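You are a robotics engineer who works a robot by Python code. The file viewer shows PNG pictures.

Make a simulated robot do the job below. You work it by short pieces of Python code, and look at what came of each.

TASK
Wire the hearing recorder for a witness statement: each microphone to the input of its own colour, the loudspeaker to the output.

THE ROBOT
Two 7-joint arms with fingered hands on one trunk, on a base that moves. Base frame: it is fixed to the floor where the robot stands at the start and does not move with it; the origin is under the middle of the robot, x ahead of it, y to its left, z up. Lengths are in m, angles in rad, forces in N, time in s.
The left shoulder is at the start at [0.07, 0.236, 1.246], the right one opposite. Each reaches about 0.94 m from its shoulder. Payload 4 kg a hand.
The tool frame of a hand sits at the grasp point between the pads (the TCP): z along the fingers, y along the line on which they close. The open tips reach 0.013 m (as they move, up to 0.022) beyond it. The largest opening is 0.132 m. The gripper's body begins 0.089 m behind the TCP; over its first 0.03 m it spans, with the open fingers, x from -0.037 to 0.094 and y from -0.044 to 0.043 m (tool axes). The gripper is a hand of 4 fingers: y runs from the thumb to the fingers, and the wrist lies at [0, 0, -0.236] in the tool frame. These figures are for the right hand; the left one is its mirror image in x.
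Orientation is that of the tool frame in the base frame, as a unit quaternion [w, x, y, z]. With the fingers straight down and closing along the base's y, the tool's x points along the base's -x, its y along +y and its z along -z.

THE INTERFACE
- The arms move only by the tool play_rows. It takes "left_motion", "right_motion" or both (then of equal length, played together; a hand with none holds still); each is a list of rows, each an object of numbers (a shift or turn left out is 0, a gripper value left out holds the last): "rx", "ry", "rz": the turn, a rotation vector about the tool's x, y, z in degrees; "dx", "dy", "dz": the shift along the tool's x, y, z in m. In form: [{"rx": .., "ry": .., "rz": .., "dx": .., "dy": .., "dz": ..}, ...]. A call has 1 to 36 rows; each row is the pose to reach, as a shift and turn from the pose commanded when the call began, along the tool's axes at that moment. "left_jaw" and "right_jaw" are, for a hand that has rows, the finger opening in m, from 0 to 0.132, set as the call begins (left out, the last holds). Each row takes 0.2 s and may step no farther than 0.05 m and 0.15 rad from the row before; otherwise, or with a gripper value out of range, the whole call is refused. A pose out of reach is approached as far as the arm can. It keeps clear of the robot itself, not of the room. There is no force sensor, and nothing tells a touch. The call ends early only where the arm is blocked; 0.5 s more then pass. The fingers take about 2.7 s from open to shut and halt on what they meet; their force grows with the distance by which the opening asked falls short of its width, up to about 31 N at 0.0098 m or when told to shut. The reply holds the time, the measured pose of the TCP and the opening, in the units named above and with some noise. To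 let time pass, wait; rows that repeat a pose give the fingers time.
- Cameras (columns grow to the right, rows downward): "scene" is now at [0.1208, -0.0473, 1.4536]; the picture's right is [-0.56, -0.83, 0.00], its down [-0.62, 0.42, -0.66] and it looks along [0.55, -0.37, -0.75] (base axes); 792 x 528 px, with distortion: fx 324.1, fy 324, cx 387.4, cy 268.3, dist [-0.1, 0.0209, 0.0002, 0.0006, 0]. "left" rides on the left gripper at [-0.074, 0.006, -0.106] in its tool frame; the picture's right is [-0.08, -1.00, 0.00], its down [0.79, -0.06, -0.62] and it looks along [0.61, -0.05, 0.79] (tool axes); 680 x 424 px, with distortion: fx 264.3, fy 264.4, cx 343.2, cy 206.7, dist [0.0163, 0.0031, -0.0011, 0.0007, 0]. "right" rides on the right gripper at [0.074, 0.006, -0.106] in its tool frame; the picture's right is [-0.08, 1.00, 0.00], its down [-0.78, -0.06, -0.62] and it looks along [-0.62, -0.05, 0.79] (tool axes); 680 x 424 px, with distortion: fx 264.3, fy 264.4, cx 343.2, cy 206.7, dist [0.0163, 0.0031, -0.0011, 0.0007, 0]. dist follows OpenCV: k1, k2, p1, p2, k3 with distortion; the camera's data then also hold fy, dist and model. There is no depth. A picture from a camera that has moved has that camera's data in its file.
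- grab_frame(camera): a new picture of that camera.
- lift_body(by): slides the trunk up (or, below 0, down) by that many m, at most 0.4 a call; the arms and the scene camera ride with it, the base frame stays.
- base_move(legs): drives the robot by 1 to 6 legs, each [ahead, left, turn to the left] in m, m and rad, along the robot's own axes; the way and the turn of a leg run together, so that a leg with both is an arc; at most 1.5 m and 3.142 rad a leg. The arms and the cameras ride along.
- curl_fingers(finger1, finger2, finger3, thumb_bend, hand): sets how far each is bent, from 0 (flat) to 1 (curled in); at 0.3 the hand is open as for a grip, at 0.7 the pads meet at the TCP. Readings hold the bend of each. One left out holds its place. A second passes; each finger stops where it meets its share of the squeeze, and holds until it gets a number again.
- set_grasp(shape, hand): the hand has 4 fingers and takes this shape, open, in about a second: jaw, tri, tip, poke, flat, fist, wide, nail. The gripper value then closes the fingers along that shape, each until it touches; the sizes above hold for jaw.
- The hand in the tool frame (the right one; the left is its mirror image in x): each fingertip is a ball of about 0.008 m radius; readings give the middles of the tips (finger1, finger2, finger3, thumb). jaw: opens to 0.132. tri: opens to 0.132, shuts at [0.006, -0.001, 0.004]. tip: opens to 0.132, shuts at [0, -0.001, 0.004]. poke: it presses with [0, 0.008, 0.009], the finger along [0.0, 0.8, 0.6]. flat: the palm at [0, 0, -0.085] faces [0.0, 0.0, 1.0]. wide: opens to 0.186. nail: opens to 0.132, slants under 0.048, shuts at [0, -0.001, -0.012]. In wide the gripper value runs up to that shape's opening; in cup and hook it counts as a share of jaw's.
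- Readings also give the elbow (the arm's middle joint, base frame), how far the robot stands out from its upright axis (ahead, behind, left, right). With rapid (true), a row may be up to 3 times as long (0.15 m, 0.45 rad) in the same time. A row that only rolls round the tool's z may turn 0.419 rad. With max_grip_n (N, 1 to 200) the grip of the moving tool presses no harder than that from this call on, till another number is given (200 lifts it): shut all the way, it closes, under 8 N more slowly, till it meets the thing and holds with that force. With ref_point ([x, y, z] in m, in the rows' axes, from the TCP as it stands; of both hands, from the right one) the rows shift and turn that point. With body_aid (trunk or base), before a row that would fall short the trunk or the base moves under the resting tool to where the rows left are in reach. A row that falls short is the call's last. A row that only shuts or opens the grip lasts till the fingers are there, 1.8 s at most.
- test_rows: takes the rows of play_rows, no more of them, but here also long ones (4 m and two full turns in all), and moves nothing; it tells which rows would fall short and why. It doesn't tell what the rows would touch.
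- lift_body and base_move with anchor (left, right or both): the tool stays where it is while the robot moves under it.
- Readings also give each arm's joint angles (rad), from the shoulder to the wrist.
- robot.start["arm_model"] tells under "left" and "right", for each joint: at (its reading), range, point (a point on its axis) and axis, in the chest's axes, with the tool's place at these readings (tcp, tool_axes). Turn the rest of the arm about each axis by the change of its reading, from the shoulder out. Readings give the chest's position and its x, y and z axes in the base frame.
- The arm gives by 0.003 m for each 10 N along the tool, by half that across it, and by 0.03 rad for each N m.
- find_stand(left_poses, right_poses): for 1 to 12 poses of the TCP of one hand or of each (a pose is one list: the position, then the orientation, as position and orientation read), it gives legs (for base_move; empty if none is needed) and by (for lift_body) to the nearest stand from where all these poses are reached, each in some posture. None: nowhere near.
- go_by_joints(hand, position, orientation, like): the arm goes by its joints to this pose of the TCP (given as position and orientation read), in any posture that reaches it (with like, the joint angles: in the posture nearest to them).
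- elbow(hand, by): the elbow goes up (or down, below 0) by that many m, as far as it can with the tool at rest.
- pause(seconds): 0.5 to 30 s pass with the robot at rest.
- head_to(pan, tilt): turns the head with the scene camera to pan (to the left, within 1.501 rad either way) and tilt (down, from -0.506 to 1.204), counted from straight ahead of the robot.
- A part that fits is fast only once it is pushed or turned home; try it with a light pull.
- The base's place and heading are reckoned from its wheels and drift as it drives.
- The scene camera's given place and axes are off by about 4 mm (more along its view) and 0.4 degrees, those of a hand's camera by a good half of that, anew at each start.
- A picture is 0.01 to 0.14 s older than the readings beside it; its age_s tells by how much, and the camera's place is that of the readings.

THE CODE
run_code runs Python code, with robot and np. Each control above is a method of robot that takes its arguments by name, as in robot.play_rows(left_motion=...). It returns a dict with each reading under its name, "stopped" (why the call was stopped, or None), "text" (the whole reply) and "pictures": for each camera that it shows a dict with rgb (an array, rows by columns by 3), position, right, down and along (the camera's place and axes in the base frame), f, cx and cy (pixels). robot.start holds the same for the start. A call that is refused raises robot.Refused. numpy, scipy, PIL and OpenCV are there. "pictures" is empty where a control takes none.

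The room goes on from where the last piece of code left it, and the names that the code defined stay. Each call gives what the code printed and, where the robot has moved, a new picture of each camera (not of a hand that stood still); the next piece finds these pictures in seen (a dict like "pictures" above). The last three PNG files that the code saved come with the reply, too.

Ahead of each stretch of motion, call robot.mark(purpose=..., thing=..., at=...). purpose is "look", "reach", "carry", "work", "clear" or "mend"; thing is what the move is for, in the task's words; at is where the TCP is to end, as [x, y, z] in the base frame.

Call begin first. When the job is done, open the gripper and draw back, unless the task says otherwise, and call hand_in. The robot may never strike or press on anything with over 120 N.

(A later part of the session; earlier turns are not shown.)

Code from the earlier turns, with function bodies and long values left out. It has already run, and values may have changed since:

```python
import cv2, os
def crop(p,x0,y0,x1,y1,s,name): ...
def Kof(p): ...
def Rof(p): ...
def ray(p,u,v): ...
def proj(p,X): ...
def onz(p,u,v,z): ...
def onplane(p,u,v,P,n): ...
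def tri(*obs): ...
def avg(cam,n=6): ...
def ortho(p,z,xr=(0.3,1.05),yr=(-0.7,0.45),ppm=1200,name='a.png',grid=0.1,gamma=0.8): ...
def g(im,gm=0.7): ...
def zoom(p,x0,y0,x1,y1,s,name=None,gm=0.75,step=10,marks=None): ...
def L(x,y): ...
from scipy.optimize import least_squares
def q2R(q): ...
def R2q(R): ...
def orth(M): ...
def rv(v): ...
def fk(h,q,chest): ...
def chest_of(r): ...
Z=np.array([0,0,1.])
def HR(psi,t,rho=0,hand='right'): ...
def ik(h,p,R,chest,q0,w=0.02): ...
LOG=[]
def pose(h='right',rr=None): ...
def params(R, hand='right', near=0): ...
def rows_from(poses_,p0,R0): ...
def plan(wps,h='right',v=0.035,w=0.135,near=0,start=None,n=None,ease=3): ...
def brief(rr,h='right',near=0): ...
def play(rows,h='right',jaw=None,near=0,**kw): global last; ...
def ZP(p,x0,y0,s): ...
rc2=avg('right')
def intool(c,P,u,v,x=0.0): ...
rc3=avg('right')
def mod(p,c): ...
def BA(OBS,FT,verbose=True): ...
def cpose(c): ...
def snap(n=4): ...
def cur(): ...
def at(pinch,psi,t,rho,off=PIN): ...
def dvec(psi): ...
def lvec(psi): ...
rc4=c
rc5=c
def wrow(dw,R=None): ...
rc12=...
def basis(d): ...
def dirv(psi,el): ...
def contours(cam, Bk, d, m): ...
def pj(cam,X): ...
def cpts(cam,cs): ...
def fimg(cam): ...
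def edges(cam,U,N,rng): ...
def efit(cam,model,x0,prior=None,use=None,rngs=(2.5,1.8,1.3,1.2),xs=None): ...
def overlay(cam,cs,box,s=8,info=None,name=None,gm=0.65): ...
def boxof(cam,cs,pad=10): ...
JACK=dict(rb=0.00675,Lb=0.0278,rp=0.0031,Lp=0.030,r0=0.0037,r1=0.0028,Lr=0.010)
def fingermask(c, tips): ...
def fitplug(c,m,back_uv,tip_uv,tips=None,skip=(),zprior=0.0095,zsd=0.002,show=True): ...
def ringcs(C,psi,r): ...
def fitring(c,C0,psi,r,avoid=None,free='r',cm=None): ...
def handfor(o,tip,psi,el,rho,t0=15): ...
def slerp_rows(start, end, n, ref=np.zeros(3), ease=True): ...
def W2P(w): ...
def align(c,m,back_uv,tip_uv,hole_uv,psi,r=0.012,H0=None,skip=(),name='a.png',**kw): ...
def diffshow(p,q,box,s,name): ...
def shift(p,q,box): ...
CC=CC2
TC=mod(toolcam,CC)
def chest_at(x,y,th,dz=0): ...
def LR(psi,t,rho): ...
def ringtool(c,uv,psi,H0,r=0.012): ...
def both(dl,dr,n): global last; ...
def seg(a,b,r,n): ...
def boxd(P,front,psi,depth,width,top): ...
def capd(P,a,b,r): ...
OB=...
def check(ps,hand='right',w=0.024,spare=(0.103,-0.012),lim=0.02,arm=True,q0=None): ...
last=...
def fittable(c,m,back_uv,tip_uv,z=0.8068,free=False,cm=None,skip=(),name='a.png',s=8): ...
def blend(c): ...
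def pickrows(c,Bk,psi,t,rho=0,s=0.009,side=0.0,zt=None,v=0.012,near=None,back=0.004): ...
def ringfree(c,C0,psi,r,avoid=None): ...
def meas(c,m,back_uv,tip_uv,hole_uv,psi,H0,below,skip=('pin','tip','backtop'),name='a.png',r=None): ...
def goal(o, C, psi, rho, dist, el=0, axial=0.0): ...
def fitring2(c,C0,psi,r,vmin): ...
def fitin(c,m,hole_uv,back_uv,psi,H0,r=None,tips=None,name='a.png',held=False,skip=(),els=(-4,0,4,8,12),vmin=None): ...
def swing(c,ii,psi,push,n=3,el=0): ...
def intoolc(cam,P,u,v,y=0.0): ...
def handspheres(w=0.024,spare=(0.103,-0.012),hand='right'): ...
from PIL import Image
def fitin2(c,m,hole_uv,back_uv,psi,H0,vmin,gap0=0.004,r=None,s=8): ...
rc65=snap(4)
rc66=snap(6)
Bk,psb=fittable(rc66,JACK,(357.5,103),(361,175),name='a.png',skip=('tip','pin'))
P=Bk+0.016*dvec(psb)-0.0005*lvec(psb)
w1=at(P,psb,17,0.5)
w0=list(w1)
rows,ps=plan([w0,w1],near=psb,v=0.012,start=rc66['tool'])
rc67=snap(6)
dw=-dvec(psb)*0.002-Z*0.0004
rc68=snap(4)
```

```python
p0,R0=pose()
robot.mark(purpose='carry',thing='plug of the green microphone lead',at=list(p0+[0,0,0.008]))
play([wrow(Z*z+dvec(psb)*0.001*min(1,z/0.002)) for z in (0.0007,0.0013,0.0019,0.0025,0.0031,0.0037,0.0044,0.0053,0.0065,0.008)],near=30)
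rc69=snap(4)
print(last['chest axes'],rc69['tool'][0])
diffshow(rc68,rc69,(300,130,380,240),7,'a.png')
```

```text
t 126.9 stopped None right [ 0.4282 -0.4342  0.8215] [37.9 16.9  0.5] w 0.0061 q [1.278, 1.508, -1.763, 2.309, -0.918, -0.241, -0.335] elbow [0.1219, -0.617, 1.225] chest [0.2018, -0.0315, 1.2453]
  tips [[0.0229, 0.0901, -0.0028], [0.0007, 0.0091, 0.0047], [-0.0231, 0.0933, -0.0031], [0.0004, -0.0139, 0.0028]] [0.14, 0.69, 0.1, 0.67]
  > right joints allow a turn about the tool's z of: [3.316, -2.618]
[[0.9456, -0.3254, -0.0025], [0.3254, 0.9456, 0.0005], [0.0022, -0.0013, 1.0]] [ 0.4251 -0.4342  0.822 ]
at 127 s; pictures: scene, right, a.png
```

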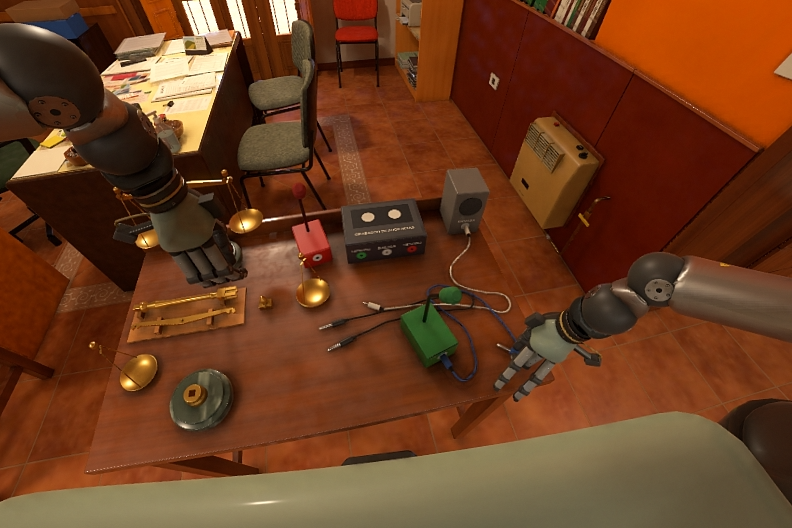

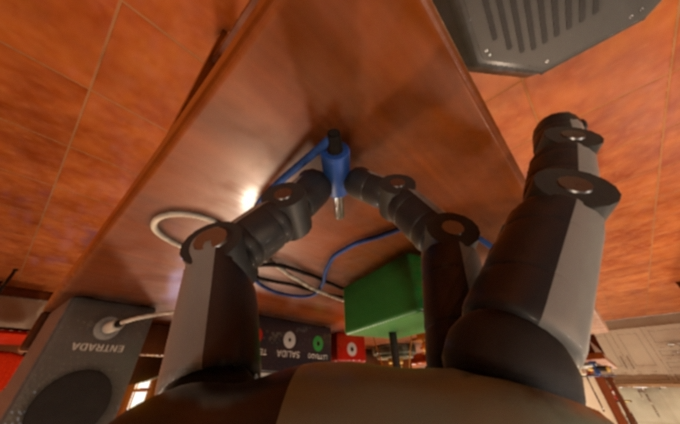

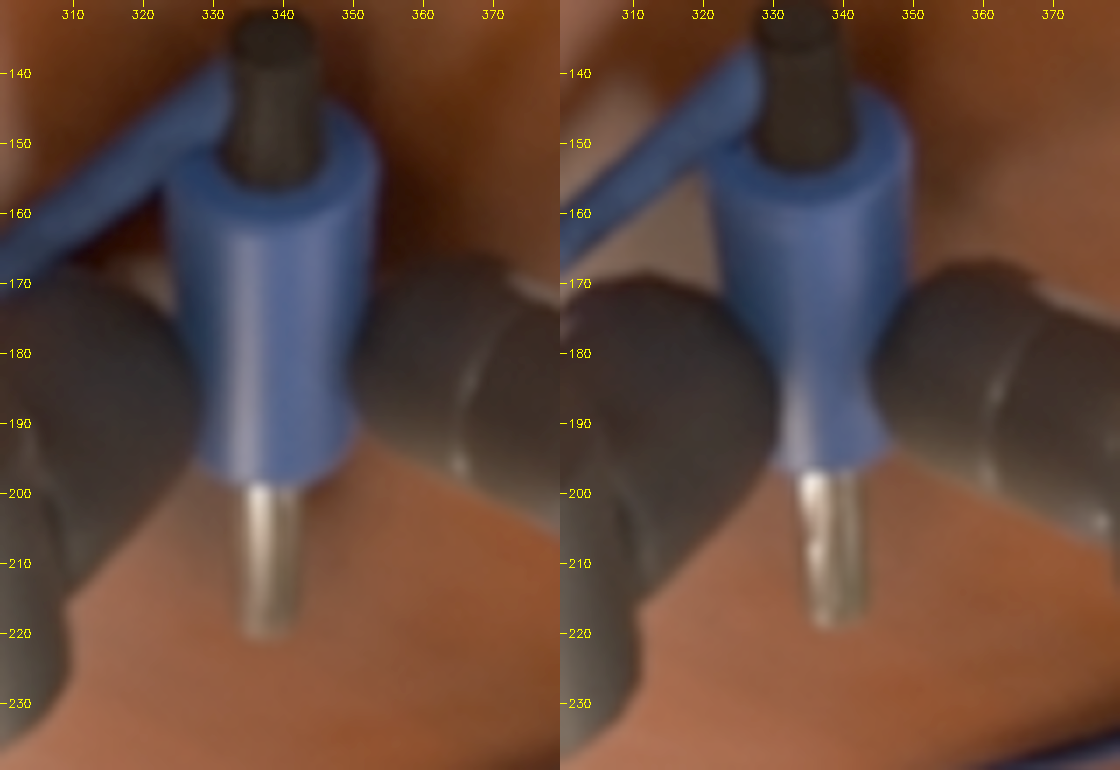

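```python
o69=fitplug(rc69,JACK,(335,150),(338.5,217),zprior=0.0045+0.007,zsd=0.01,skip=('backtop',));print(o69['Bk'])
overlay(mod(rc69,CC),o69['cs'],(310,125,370,230),7,o69['info'],'a.png')
HG=np.array([0.797,-0.243,0.831]);PR=-16.4
wg=handfor(o69,HG-dvec(PR)*0.03+Z*0.012,PR,0,40);print(np.round(wg,4))
p0,R0=pose()
wps=[[p0[0]+0.004,p0[1]-0.002,0.845,37,17,1],[0.50,-0.455,0.875,24,17,8],[0.61,-0.44,0.885,3,17,24],[0.675,-0.33,0.88,-10,17,37],[0.70,-0.255,0.868,wg[3],wg[4],40],wg]
rows,ps=plan(wps,near=30,v=0.022,w=0.09);print(len(rows));check(ps,spare=(0.095,-0.005),lim=0.035)
print(robot.test_rows(right_motion=rows)['text'][:300])
```

```text
init [18.2926 -1.3844  6.3388] [-3.6 14.7] | fit [18.4733 -1.5828  6.864 ] [-4.  15.9] sd [0.3  0.06 0.59] [0.1 0.3] below,along [ 7.8896 16.4014]
 tip [ 0.4615 -0.4127  0.811 ] heading 34.1 elev 0.8
[ 0.4136 -0.445   0.8101]
[  0.7263  -0.2279   0.8536 -11.3901  19.1328  40.    ]
25
  near: [('camera', 'gneck', -10.8, 20), ('thumb', 'table', 12.6, 0), ('finger', 'table', 12.7, 0), ('spare', 'table', 15.3, 0)]
every row is in reach
right fingertips at the last pose, as now bent (base frame): [[0.718, -0.155, 0.909], [0.729, -0.22, 0.857], [0.759, -0.171, 0.923], [0.725, -0.239, 0.843]]
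at 127 s; pictures: scene, a.png
```

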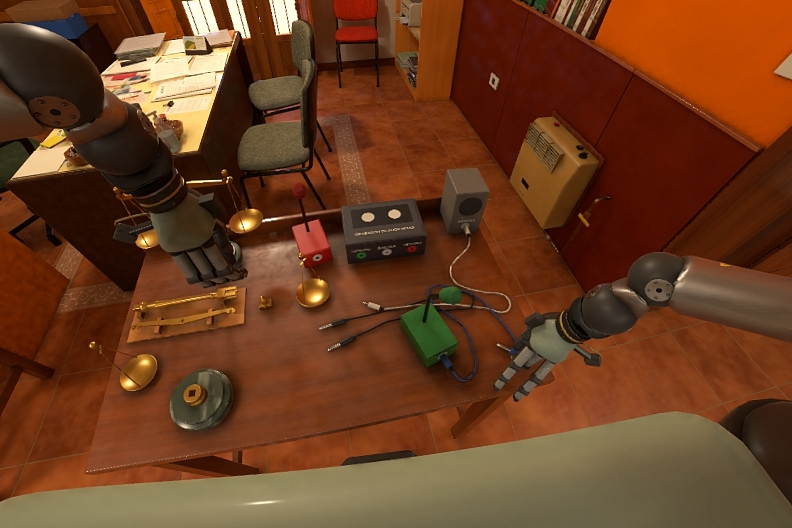

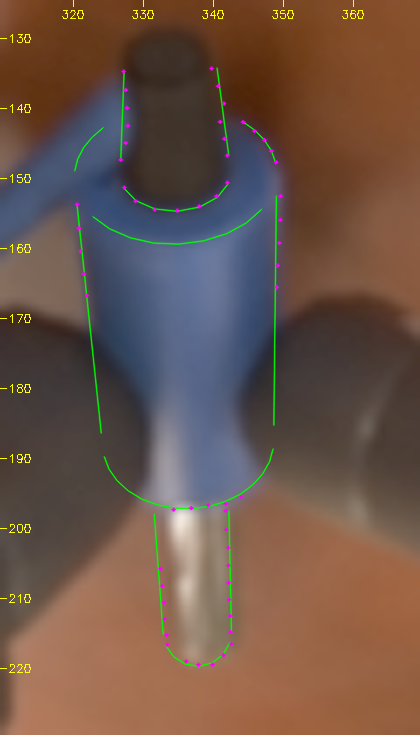

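```python
wps=[[p0[0]+0.005,p0[1]-0.002,0.842,37,17,1],[0.50,-0.455,0.866,24,17,9],[0.62,-0.445,0.87,4,17,24],[0.705,-0.36,0.866,-8,18,36],[0.724,-0.285,0.86,wg[3],wg[4],40],wg]
rows,ps=plan(wps,near=30,v=0.021,w=0.09,ease=4);print(len(rows));m=check(ps,spare=(0.095,-0.005),lim=0.04)
tips=np.array([p+R@o69['tipt'] for p,R in ps]);print('pin to recorder',OB['rec'](tips).min(),'low',tips[:,2].min())
if m>0.008 and len(rows)<=36:
    robot.mark(purpose='carry',thing='plug of the green microphone lead',at=list(wg[:3]))
    play(rows,near=0)
    rc70=snap(6)
    zoom(rc70,280,130,400,270,7,'a.png');
```

```text
27
  near: [('thumb', 'table', 11.4, 0), ('finger', 'table', 11.5, 0), ('spare', 'table', 14.1, 0), ('camera', 'gneck', 18.7, 22)]
pin to recorder 0.013916379532106948 low 0.814668396869403
t 133.3 stopped None right [ 0.7267 -0.2288  0.8544] [-11.5  19.4  39.9] w 0.0065 q [1.161, 0.745, -1.513, 1.768, -0.656, -0.101, 0.806] elbow [0.3572, -0.5584, 1.1371] chest [0.2022, -0.0294, 1.2444]
  tips [[0.0229, 0.0901, -0.0028], [0.0007, 0.0091, 0.0047], [-0.0231, 0.0933, -0.0031], [0.0004, -0.0139, 0.0028]] [0.14, 0.69, 0.1, 0.67]
  > right joints allow a turn about the tool's z of: [2.443, -4.189]
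at 133 s; pictures: scene, right, a.png
```

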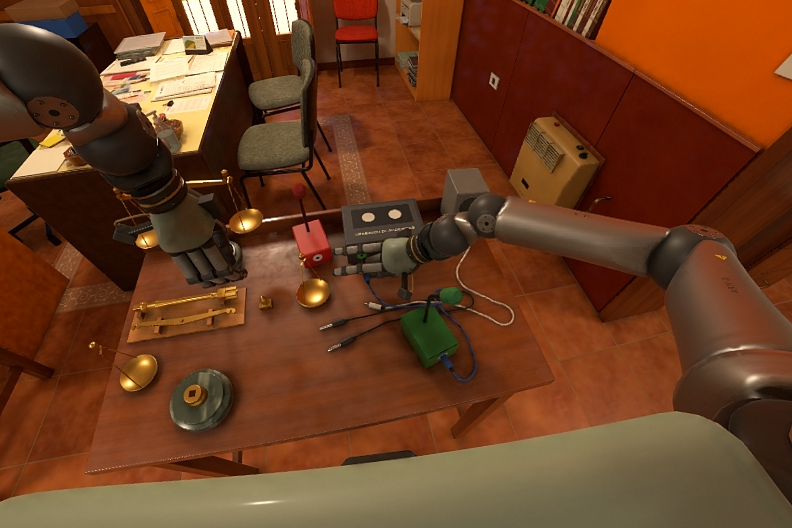

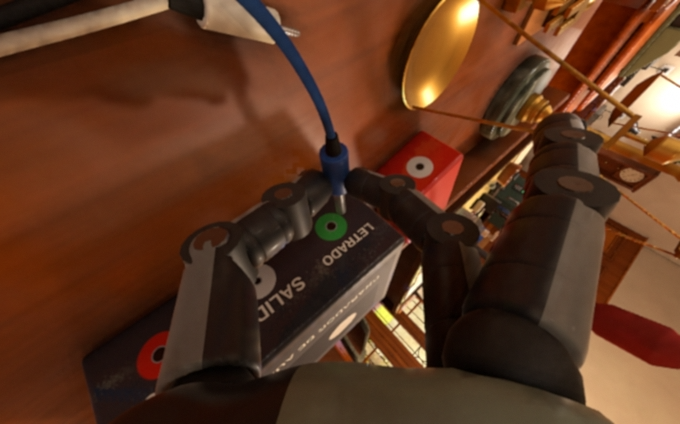

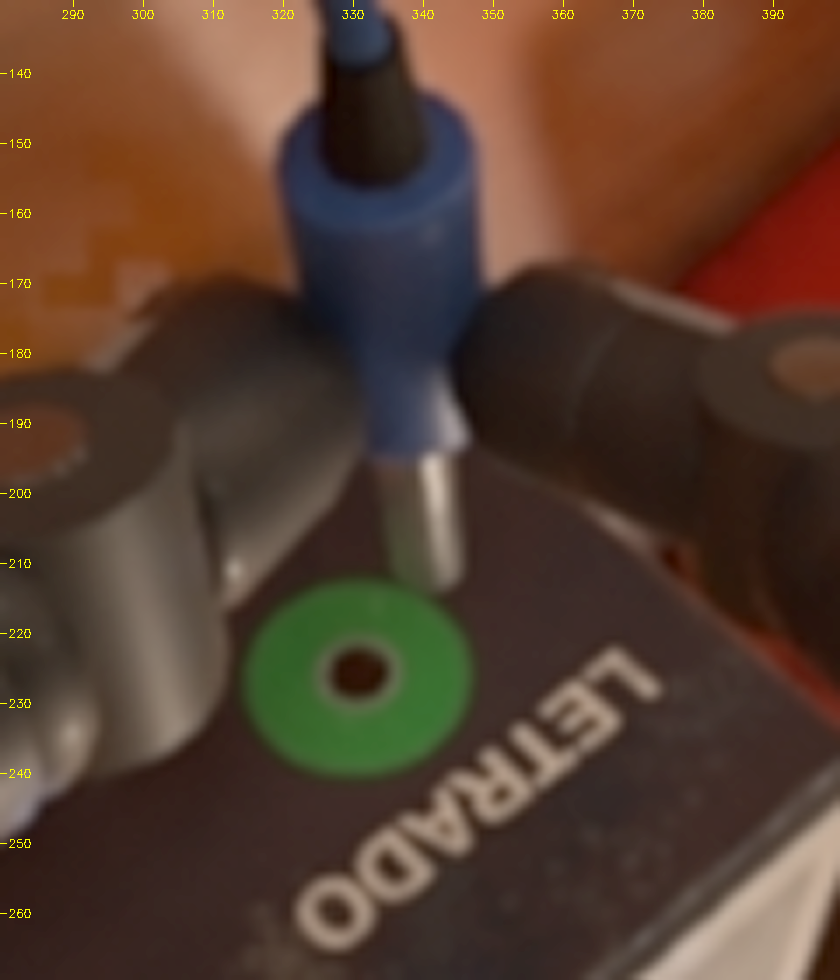

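```python
o70=meas(rc70,JACK,(333.5,152),(340.5,211),(330.7,226),PR,HG,0.0078,skip=('backtop',))
w,v=goal(o70,o70['C'],PR,40,0.008);print(np.round(w,4),v)
# check the recorder's face direction from the ring and the labels
cm=mod(rc70,CC);print('salida',onz(cm,263,281,0.831),'red',onz(cm,157,353,0.831),'green',onz(cm,330.7,226,0.831))
```

```text
init [17.673  -2.1292  5.6551] [-1.5 20.6] | fit [17.7761 -2.2713  5.5306] [-1.5 21.1] sd [0.11 0.03 0.16] [0.08 0.21] below,along [ 7.8599 15.429 ]
 tip [ 0.7678 -0.2324  0.8431] heading -11.4 elev -2.2
 ring [ 0.7941 -0.2417  0.8325] sd [0.63 0.06 0.3 ] tip-hole mm: axial -27.8 left 1.5 up 10.6
[  0.7468  -0.2358   0.8463 -14.6258  22.2389  40.    ] [ 0.9122  0.0319 -0.4086]
salida [ 0.7861 -0.3026  0.831 ] red [ 0.7598 -0.3652  0.831 ] green [ 0.7975 -0.2415  0.831 ]
at 133 s; pictures: a.png
```

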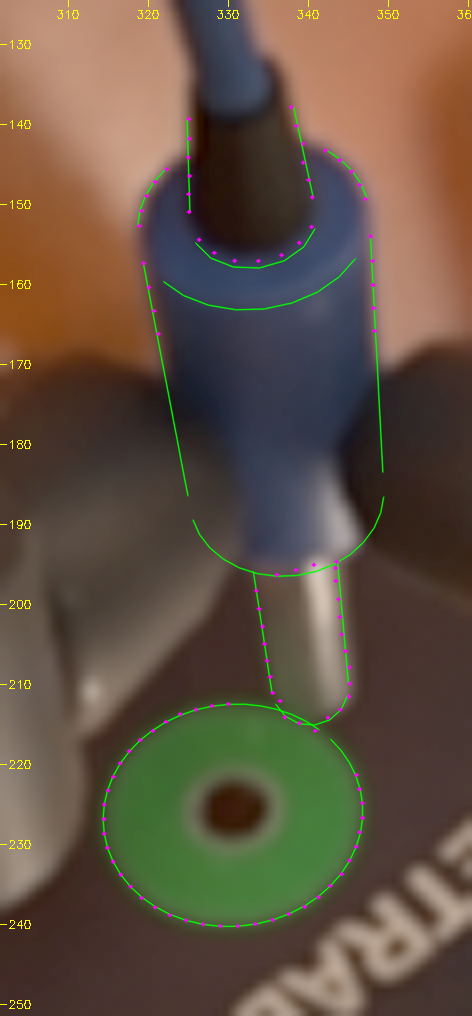

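```python
w,v=goal(o70,o70['C'],PR,40,0.007,el=0.5)
rows,ps=plan([w],near=0,v=0.008,w=0.03,start=rc70['tool']);print(len(rows));check(ps,spare=(0.09,-0.003),lim=0.025)
robot.mark(purpose='carry',thing='plug of the green microphone lead',at=list(w[:3]))
play(rows,near=0)
rc71=snap(6)
zoom(rc71,295,135,380,255,8,'a.png');
```

```text
7
  near: [('thumb', 'table', 18.3, 6)]
t 135.0 stopped None right [ 0.7486 -0.2366  0.8446] [-14.1  22.7  39.9] w 0.0065 q [1.124, 0.724, -1.51, 1.737, -0.586, -0.187, 0.801] elbow [0.3634, -0.5531, 1.1247] chest [0.2021, -0.0294, 1.2444]
  tips [[0.0229, 0.0901, -0.0028], [0.0007, 0.0091, 0.0047], [-0.0231, 0.0933, -0.0031], [0.0004, -0.0139, 0.0028]] [0.14, 0.69, 0.1, 0.67]
  > right joints allow a turn about the tool's z of: [2.793, -4.189]
at 135 s; pictures: scene, right, a.png
```

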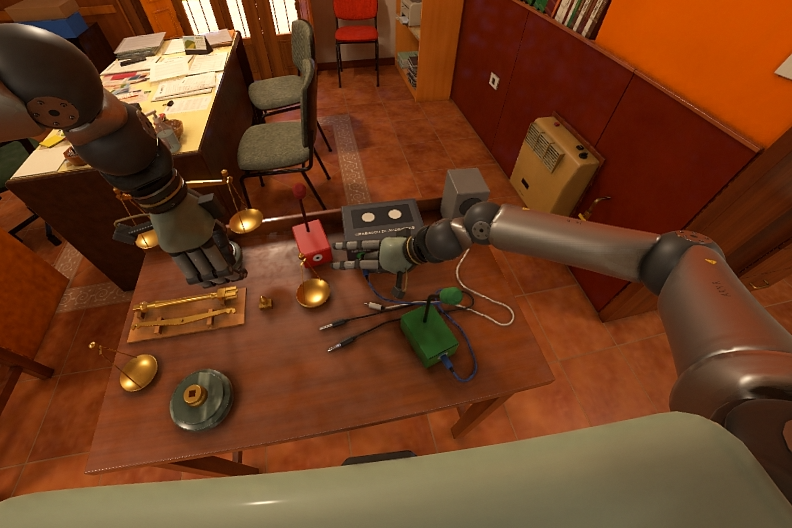

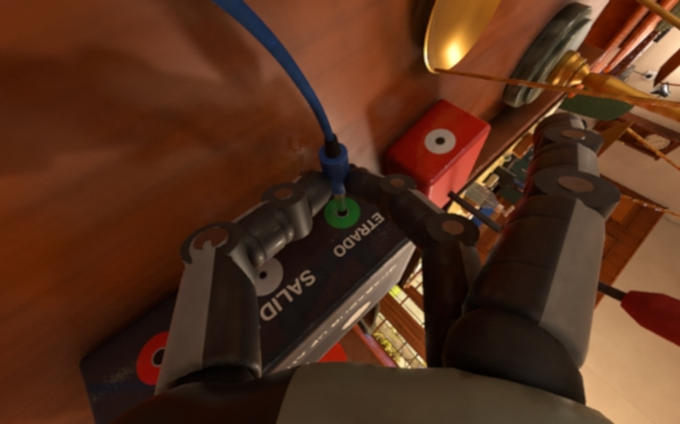

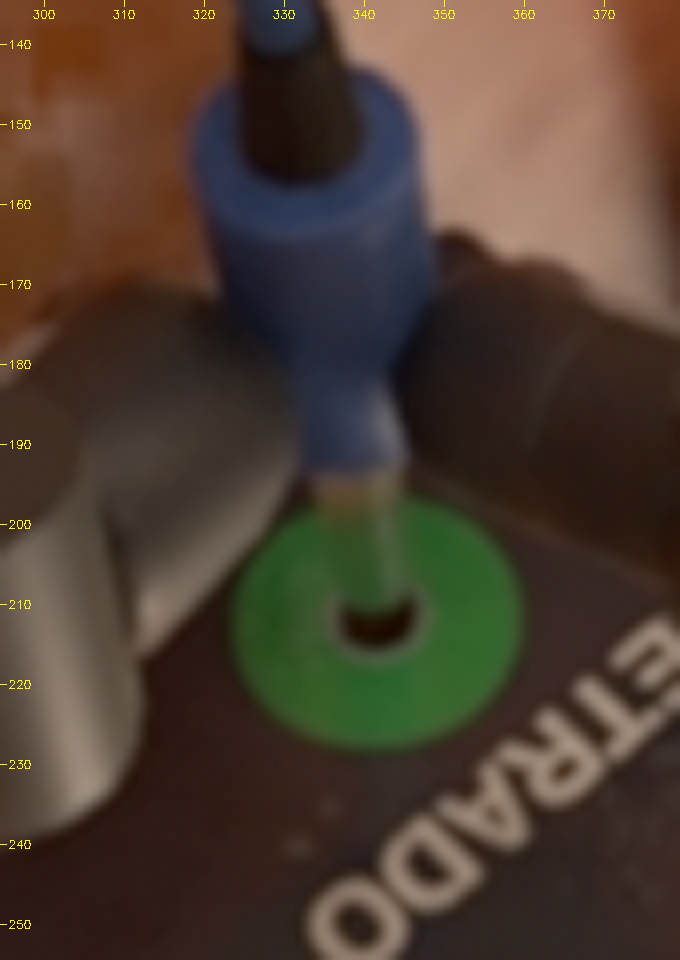

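```python
o71=meas(rc71,JACK,(332.7,153.5),(340.8,207),(341.7,212),PR,o70['C'],0.0078,skip=())
w,v=goal(o71,o71['C'],PR,40,0.003);print(np.round(w,4),v,rc71['tool'][0])
```

```text
init [17.4886 -2.4863  4.5637] [-0.8 24.6] | fit [17.94   -2.5119  4.3716] [-0.7 24.8] sd [0.11 0.03 0.16] [0.11 0.15] below,along [ 7.8602 15.5222]
 tip [ 0.7904 -0.2408  0.8334] heading -13.5 elev -2.1
 ring [ 0.7964 -0.2418  0.8327] sd [0.54 0.05 0.21] tip-hole mm: axial -6.0 left -0.7 up 0.7
[  0.7535  -0.2356   0.8444 -15.5493  25.3547  40.    ] [ 0.9249 -0.0074 -0.38  ] [ 0.7474 -0.2359  0.8455]
at 135 s; pictures: a.png
```

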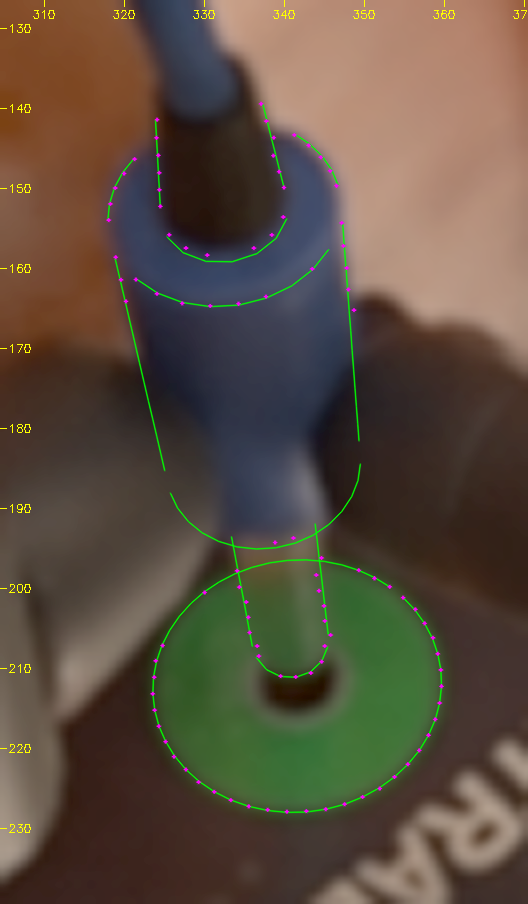

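```python
def enter(c,o,psi,depth,dists=(0.005,0.0015),rho=None,step=0.003):
    p,R=c['tool'];a=params(R,near=psi);m=o['m']
    ps_=least_squares(lambda x:(HR(x[0],a[1],a[2]).T@dvec(psi))[1]-o['dt'][1],[a[0]]).x[0]
    R1=HR(ps_,a[1],a[2]);ball=o['tipt']-o['dt']*m['rp'];v=ball-TC['position'];v=R1@(v/np.linalg.norm(v))
    P=[o['C']-v*d for d in dists];n=int(np.ceil((depth-m['rp']+dists[-1])/step))
    P+=[P[-1]+(o['C']+dvec(psi)*(depth-m['rp'])-P[-1])*(k+1)/n for k in range(n)] if False else []
    end=o['C']+dvec(psi)*(depth-m['rp'])
    P.append(o['C']+dvec(psi)*0.001)
    n=max(1,int(np.ceil(np.linalg.norm(end-P[-1])/step)));last_=P[-1]
    if (end-last_)@dvec(psi)>0.0003: P+=[last_+(end-last_)*(k+1)/n for k in range(n)]
    ps=[(x-R1@ball,R1) for x in P];print('psi',ps_)
    return rows_from(ps,p,R),ps
rows,ps=enter(rc71,o71,PR,0.010,dists=(0.007,0.004,0.0015));print(np.array([p for p,R in ps]));check(ps,spare=(0.09,-0.003),lim=0.02)
robot.mark(purpose='carry',thing='plug of the green microphone lead',at=list(ps[-1][0]))
play(rows,near=0)
rc72=snap(6)
diffshow(rc71,rc72,(300,135,380,245),8,'a.png')
```

```text
psi -15.551348810389133
[[ 0.7501 -0.237   0.8476]
 [ 0.7528 -0.237   0.8463]
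 [ 0.7551 -0.2369  0.8453]
 [ 0.7574 -0.2372  0.8447]
 [ 0.7602 -0.238   0.8447]
 [ 0.7631 -0.2388  0.8447]]
  near: [('thumb', 'table', 17.6, 3)]
t 136.7 stopped None right [ 0.7631 -0.2394  0.8438] [-15.2  22.9  40.3] w 0.0 q [1.124, 0.698, -1.501, 1.688, -0.583, -0.173, 0.801] elbow [0.3656, -0.5458, 1.1249] chest [0.2023, -0.0293, 1.2444]
  tips [[0.0222, 0.1031, -0.0126], [-0.0001, 0.0066, 0.0064], [-0.0226, 0.0991, -0.0086], [-0.0001, -0.0088, 0.0042]] [0.01, 0.71, 0.05, 0.7]
  > right joints allow a turn about the tool's z of: [2.793, -4.189]
at 137 s; pictures: scene, right, a.png
```

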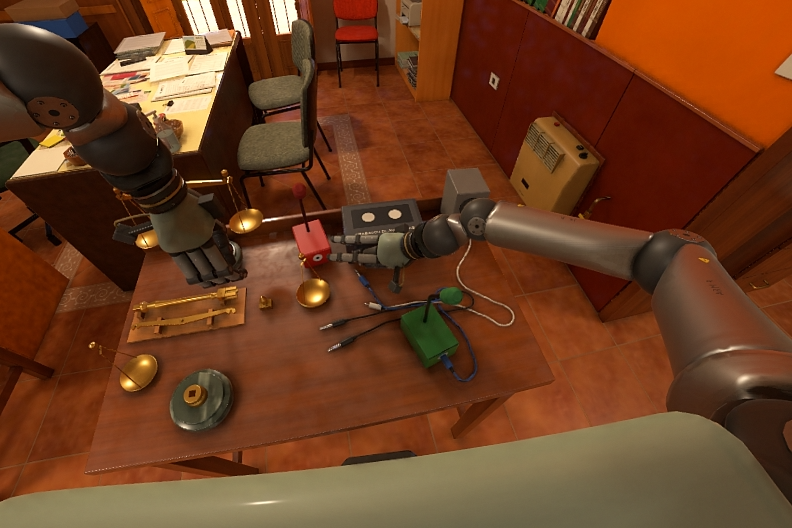

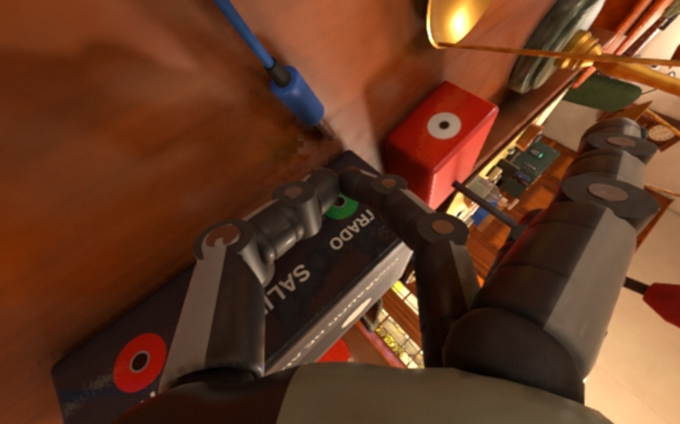

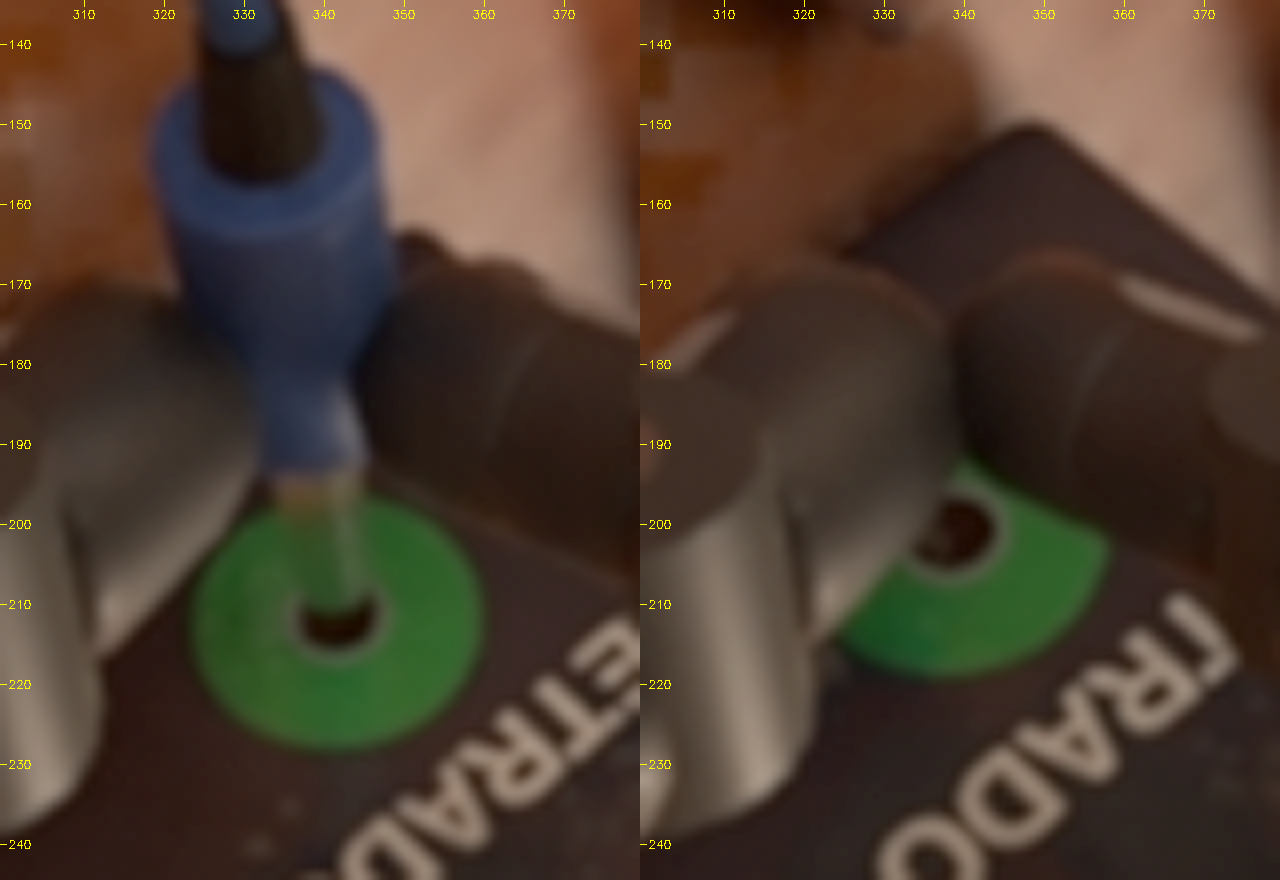

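```python
sc72=avg('scene',12);lc72=avg('left',8)
ortho(sc72,0.805,(0.55,0.95),(-0.45,0.08),2400,'a.png',0.05,0.7)
Bk,psb=fittable(rc72,JACK,(287,83),(331,137),name='b.png',skip=('tip','pin'))
Image.fromarray(cv2.resize(g(lc72['rgb'],0.8),None,fx=2,fy=2,interpolation=cv2.INTER_CUBIC)).save('c.png')
```

```text
back [ 0.7284 -0.2222] heading 6.2
at 137 s; pictures: a.png, b.png, c.png
```

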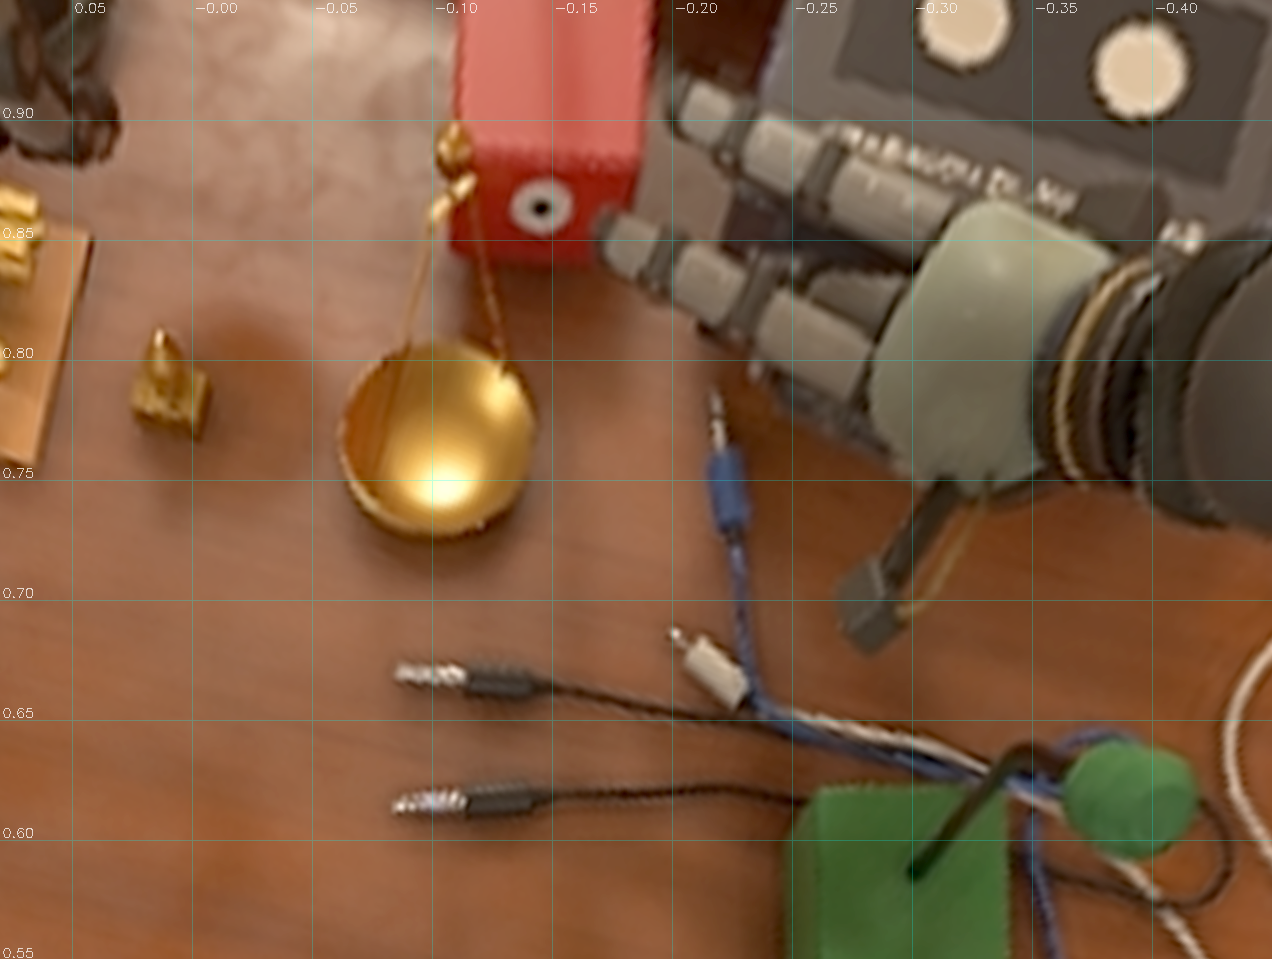

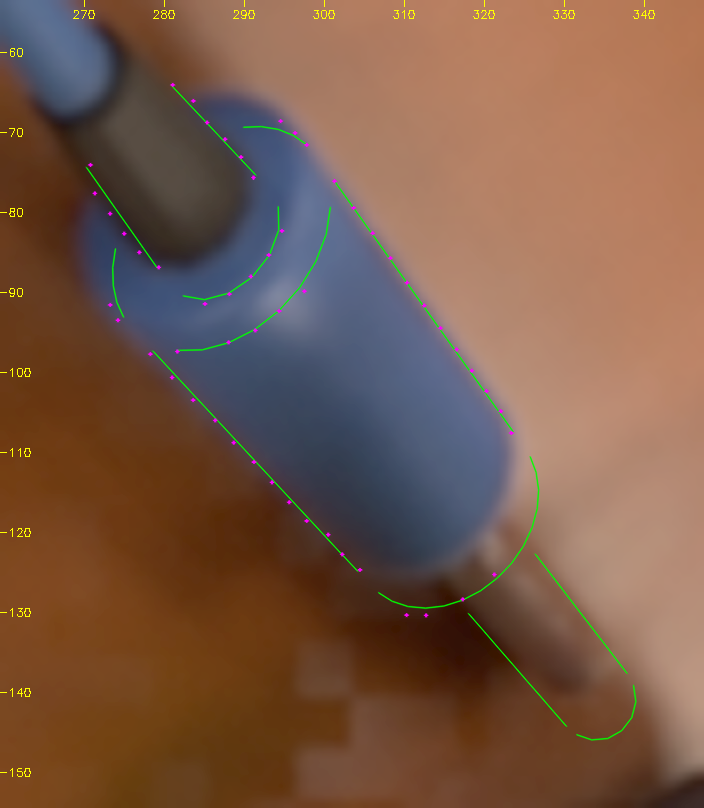

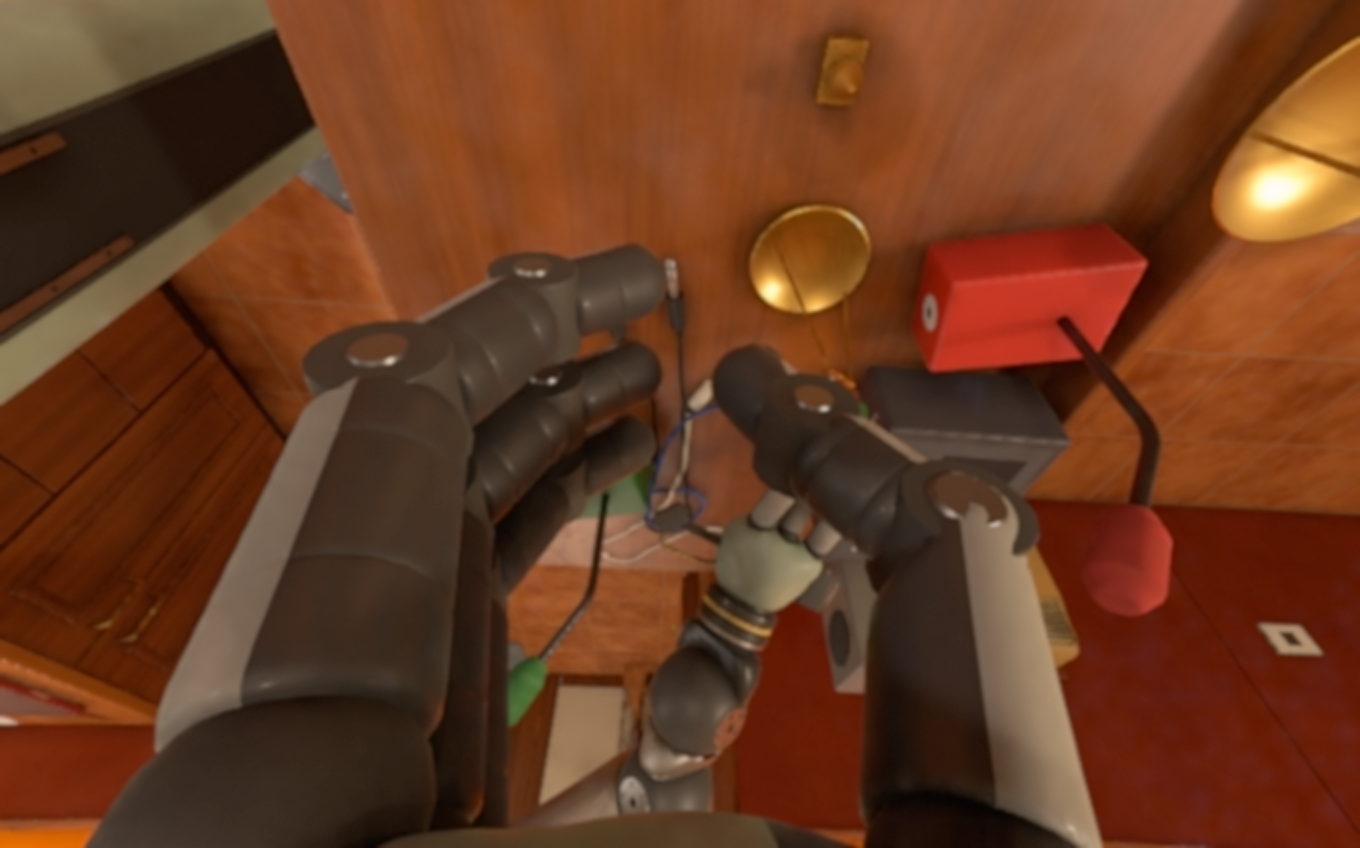

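```python
ball=np.array([0.7616,-0.1007,0.949])
ims=[]
for n in ['sc72','lc7','rc36','rc39','rc67','lc47']:
    c=globals()[n];u,v=pj(c,ball)[0];d=np.linalg.norm(c['position']-ball);h=int(0.035*c['f']/d)+2
    print(n,u,v,d)
    x0,y0=int(u)-h,int(v)-h
    if x0<0 or y0<0 or y0+2*h>c['rgb'].shape[0] or x0+2*h>c['rgb'].shape[1]: continue
    z_=zoom(c,x0,y0,x0+2*h,y0+2*h,max(1,500//(2*h)),marks=[(u,v)]);ims.append(cv2.resize(z_,(500,500)))
while len(ims)%3: ims.append(np.zeros_like(ims[0]))
Image.fromarray(np.vstack([np.hstack(ims[i:i+3]) for i in range(0,len(ims),3)])).save('a.png')
```

```text
sc72 299.9141555460959 255.32994514752312 0.6670462427748172
lc7 163.30320525921007 102.78719922793276 0.2670177709441829
rc36 358.7941373088397 381.5787257994636 0.2573985431194201
rc39 376.5240091293982 452.8114520576595 0.2396856691585878
rc67 401.9001192377587 432.6656733832839 0.5743803704863181
lc47 425.0231454368138 201.60931212176038 0.28756352341700087
at 137 s; pictures: a.png
```

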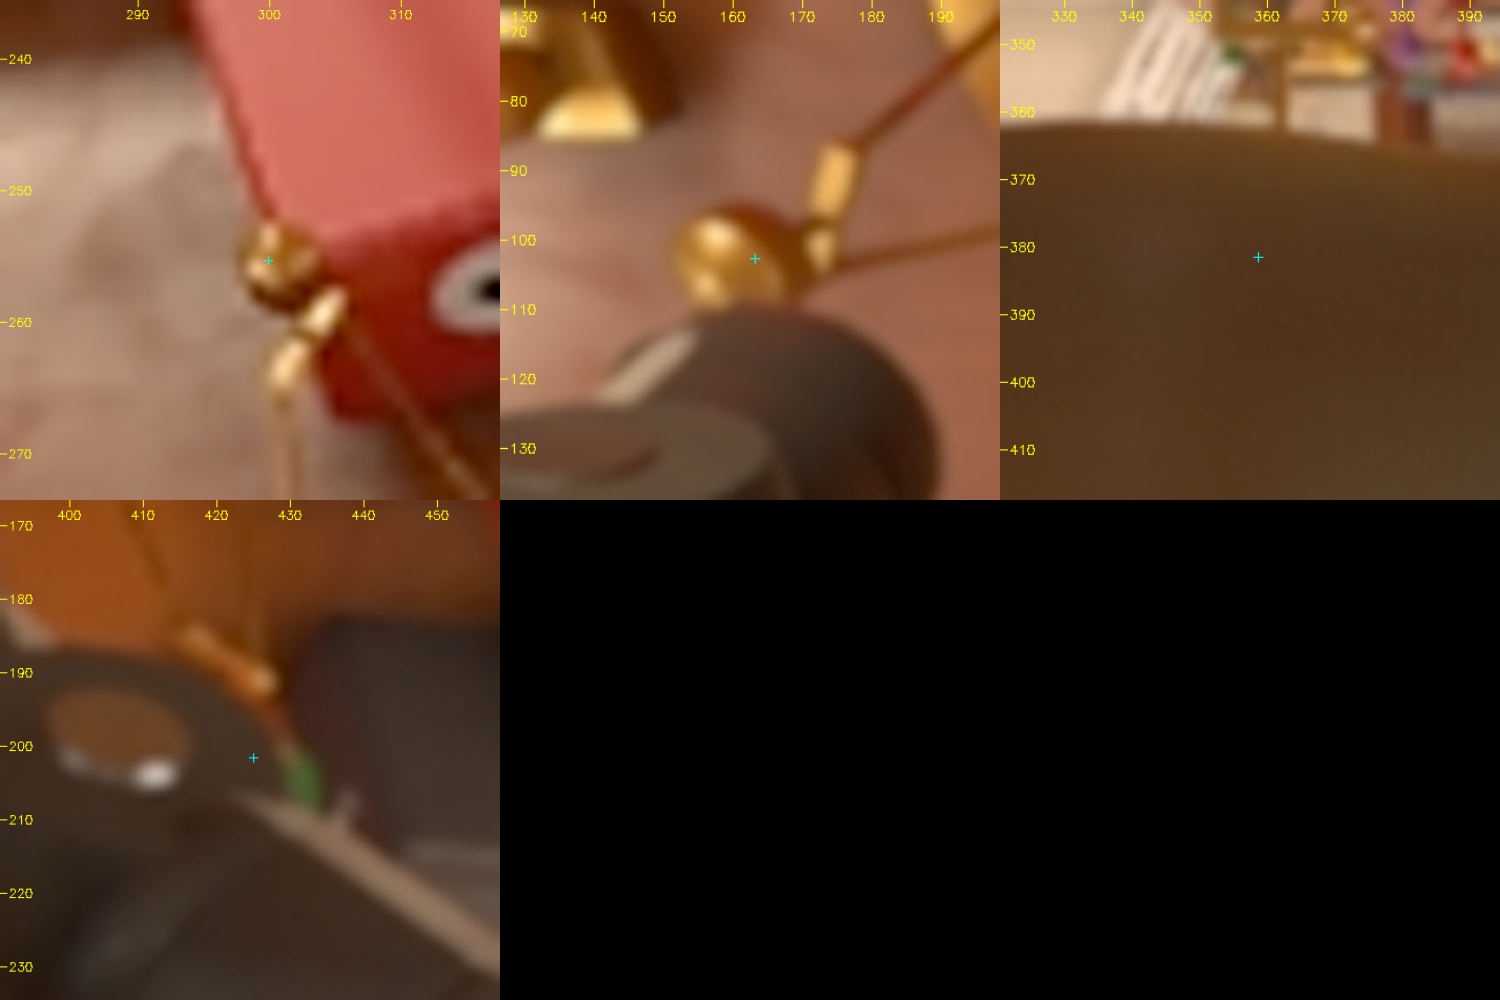

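```python
Image.fromarray(np.vstack([zoom(rc2,120,150,520,300,4),zoom(rc3,120,150,520,300,4)])).save('a.png')
ortho(sc72,0.805,(0.45,1.05),(-0.3,0.4),1500,'b.png',0.05,0.7)
print(TC.keys(),TC['position'])
```

```text
dict_keys(['position', 'right', 'down', 'along', 'f', 'cx', 'cy', 'fy', 'dist', 'model', 'age_s', 'rgb', 'spread']) [ 0.0735  0.0071 -0.1068]
at 137 s; pictures: a.png, b.png
```

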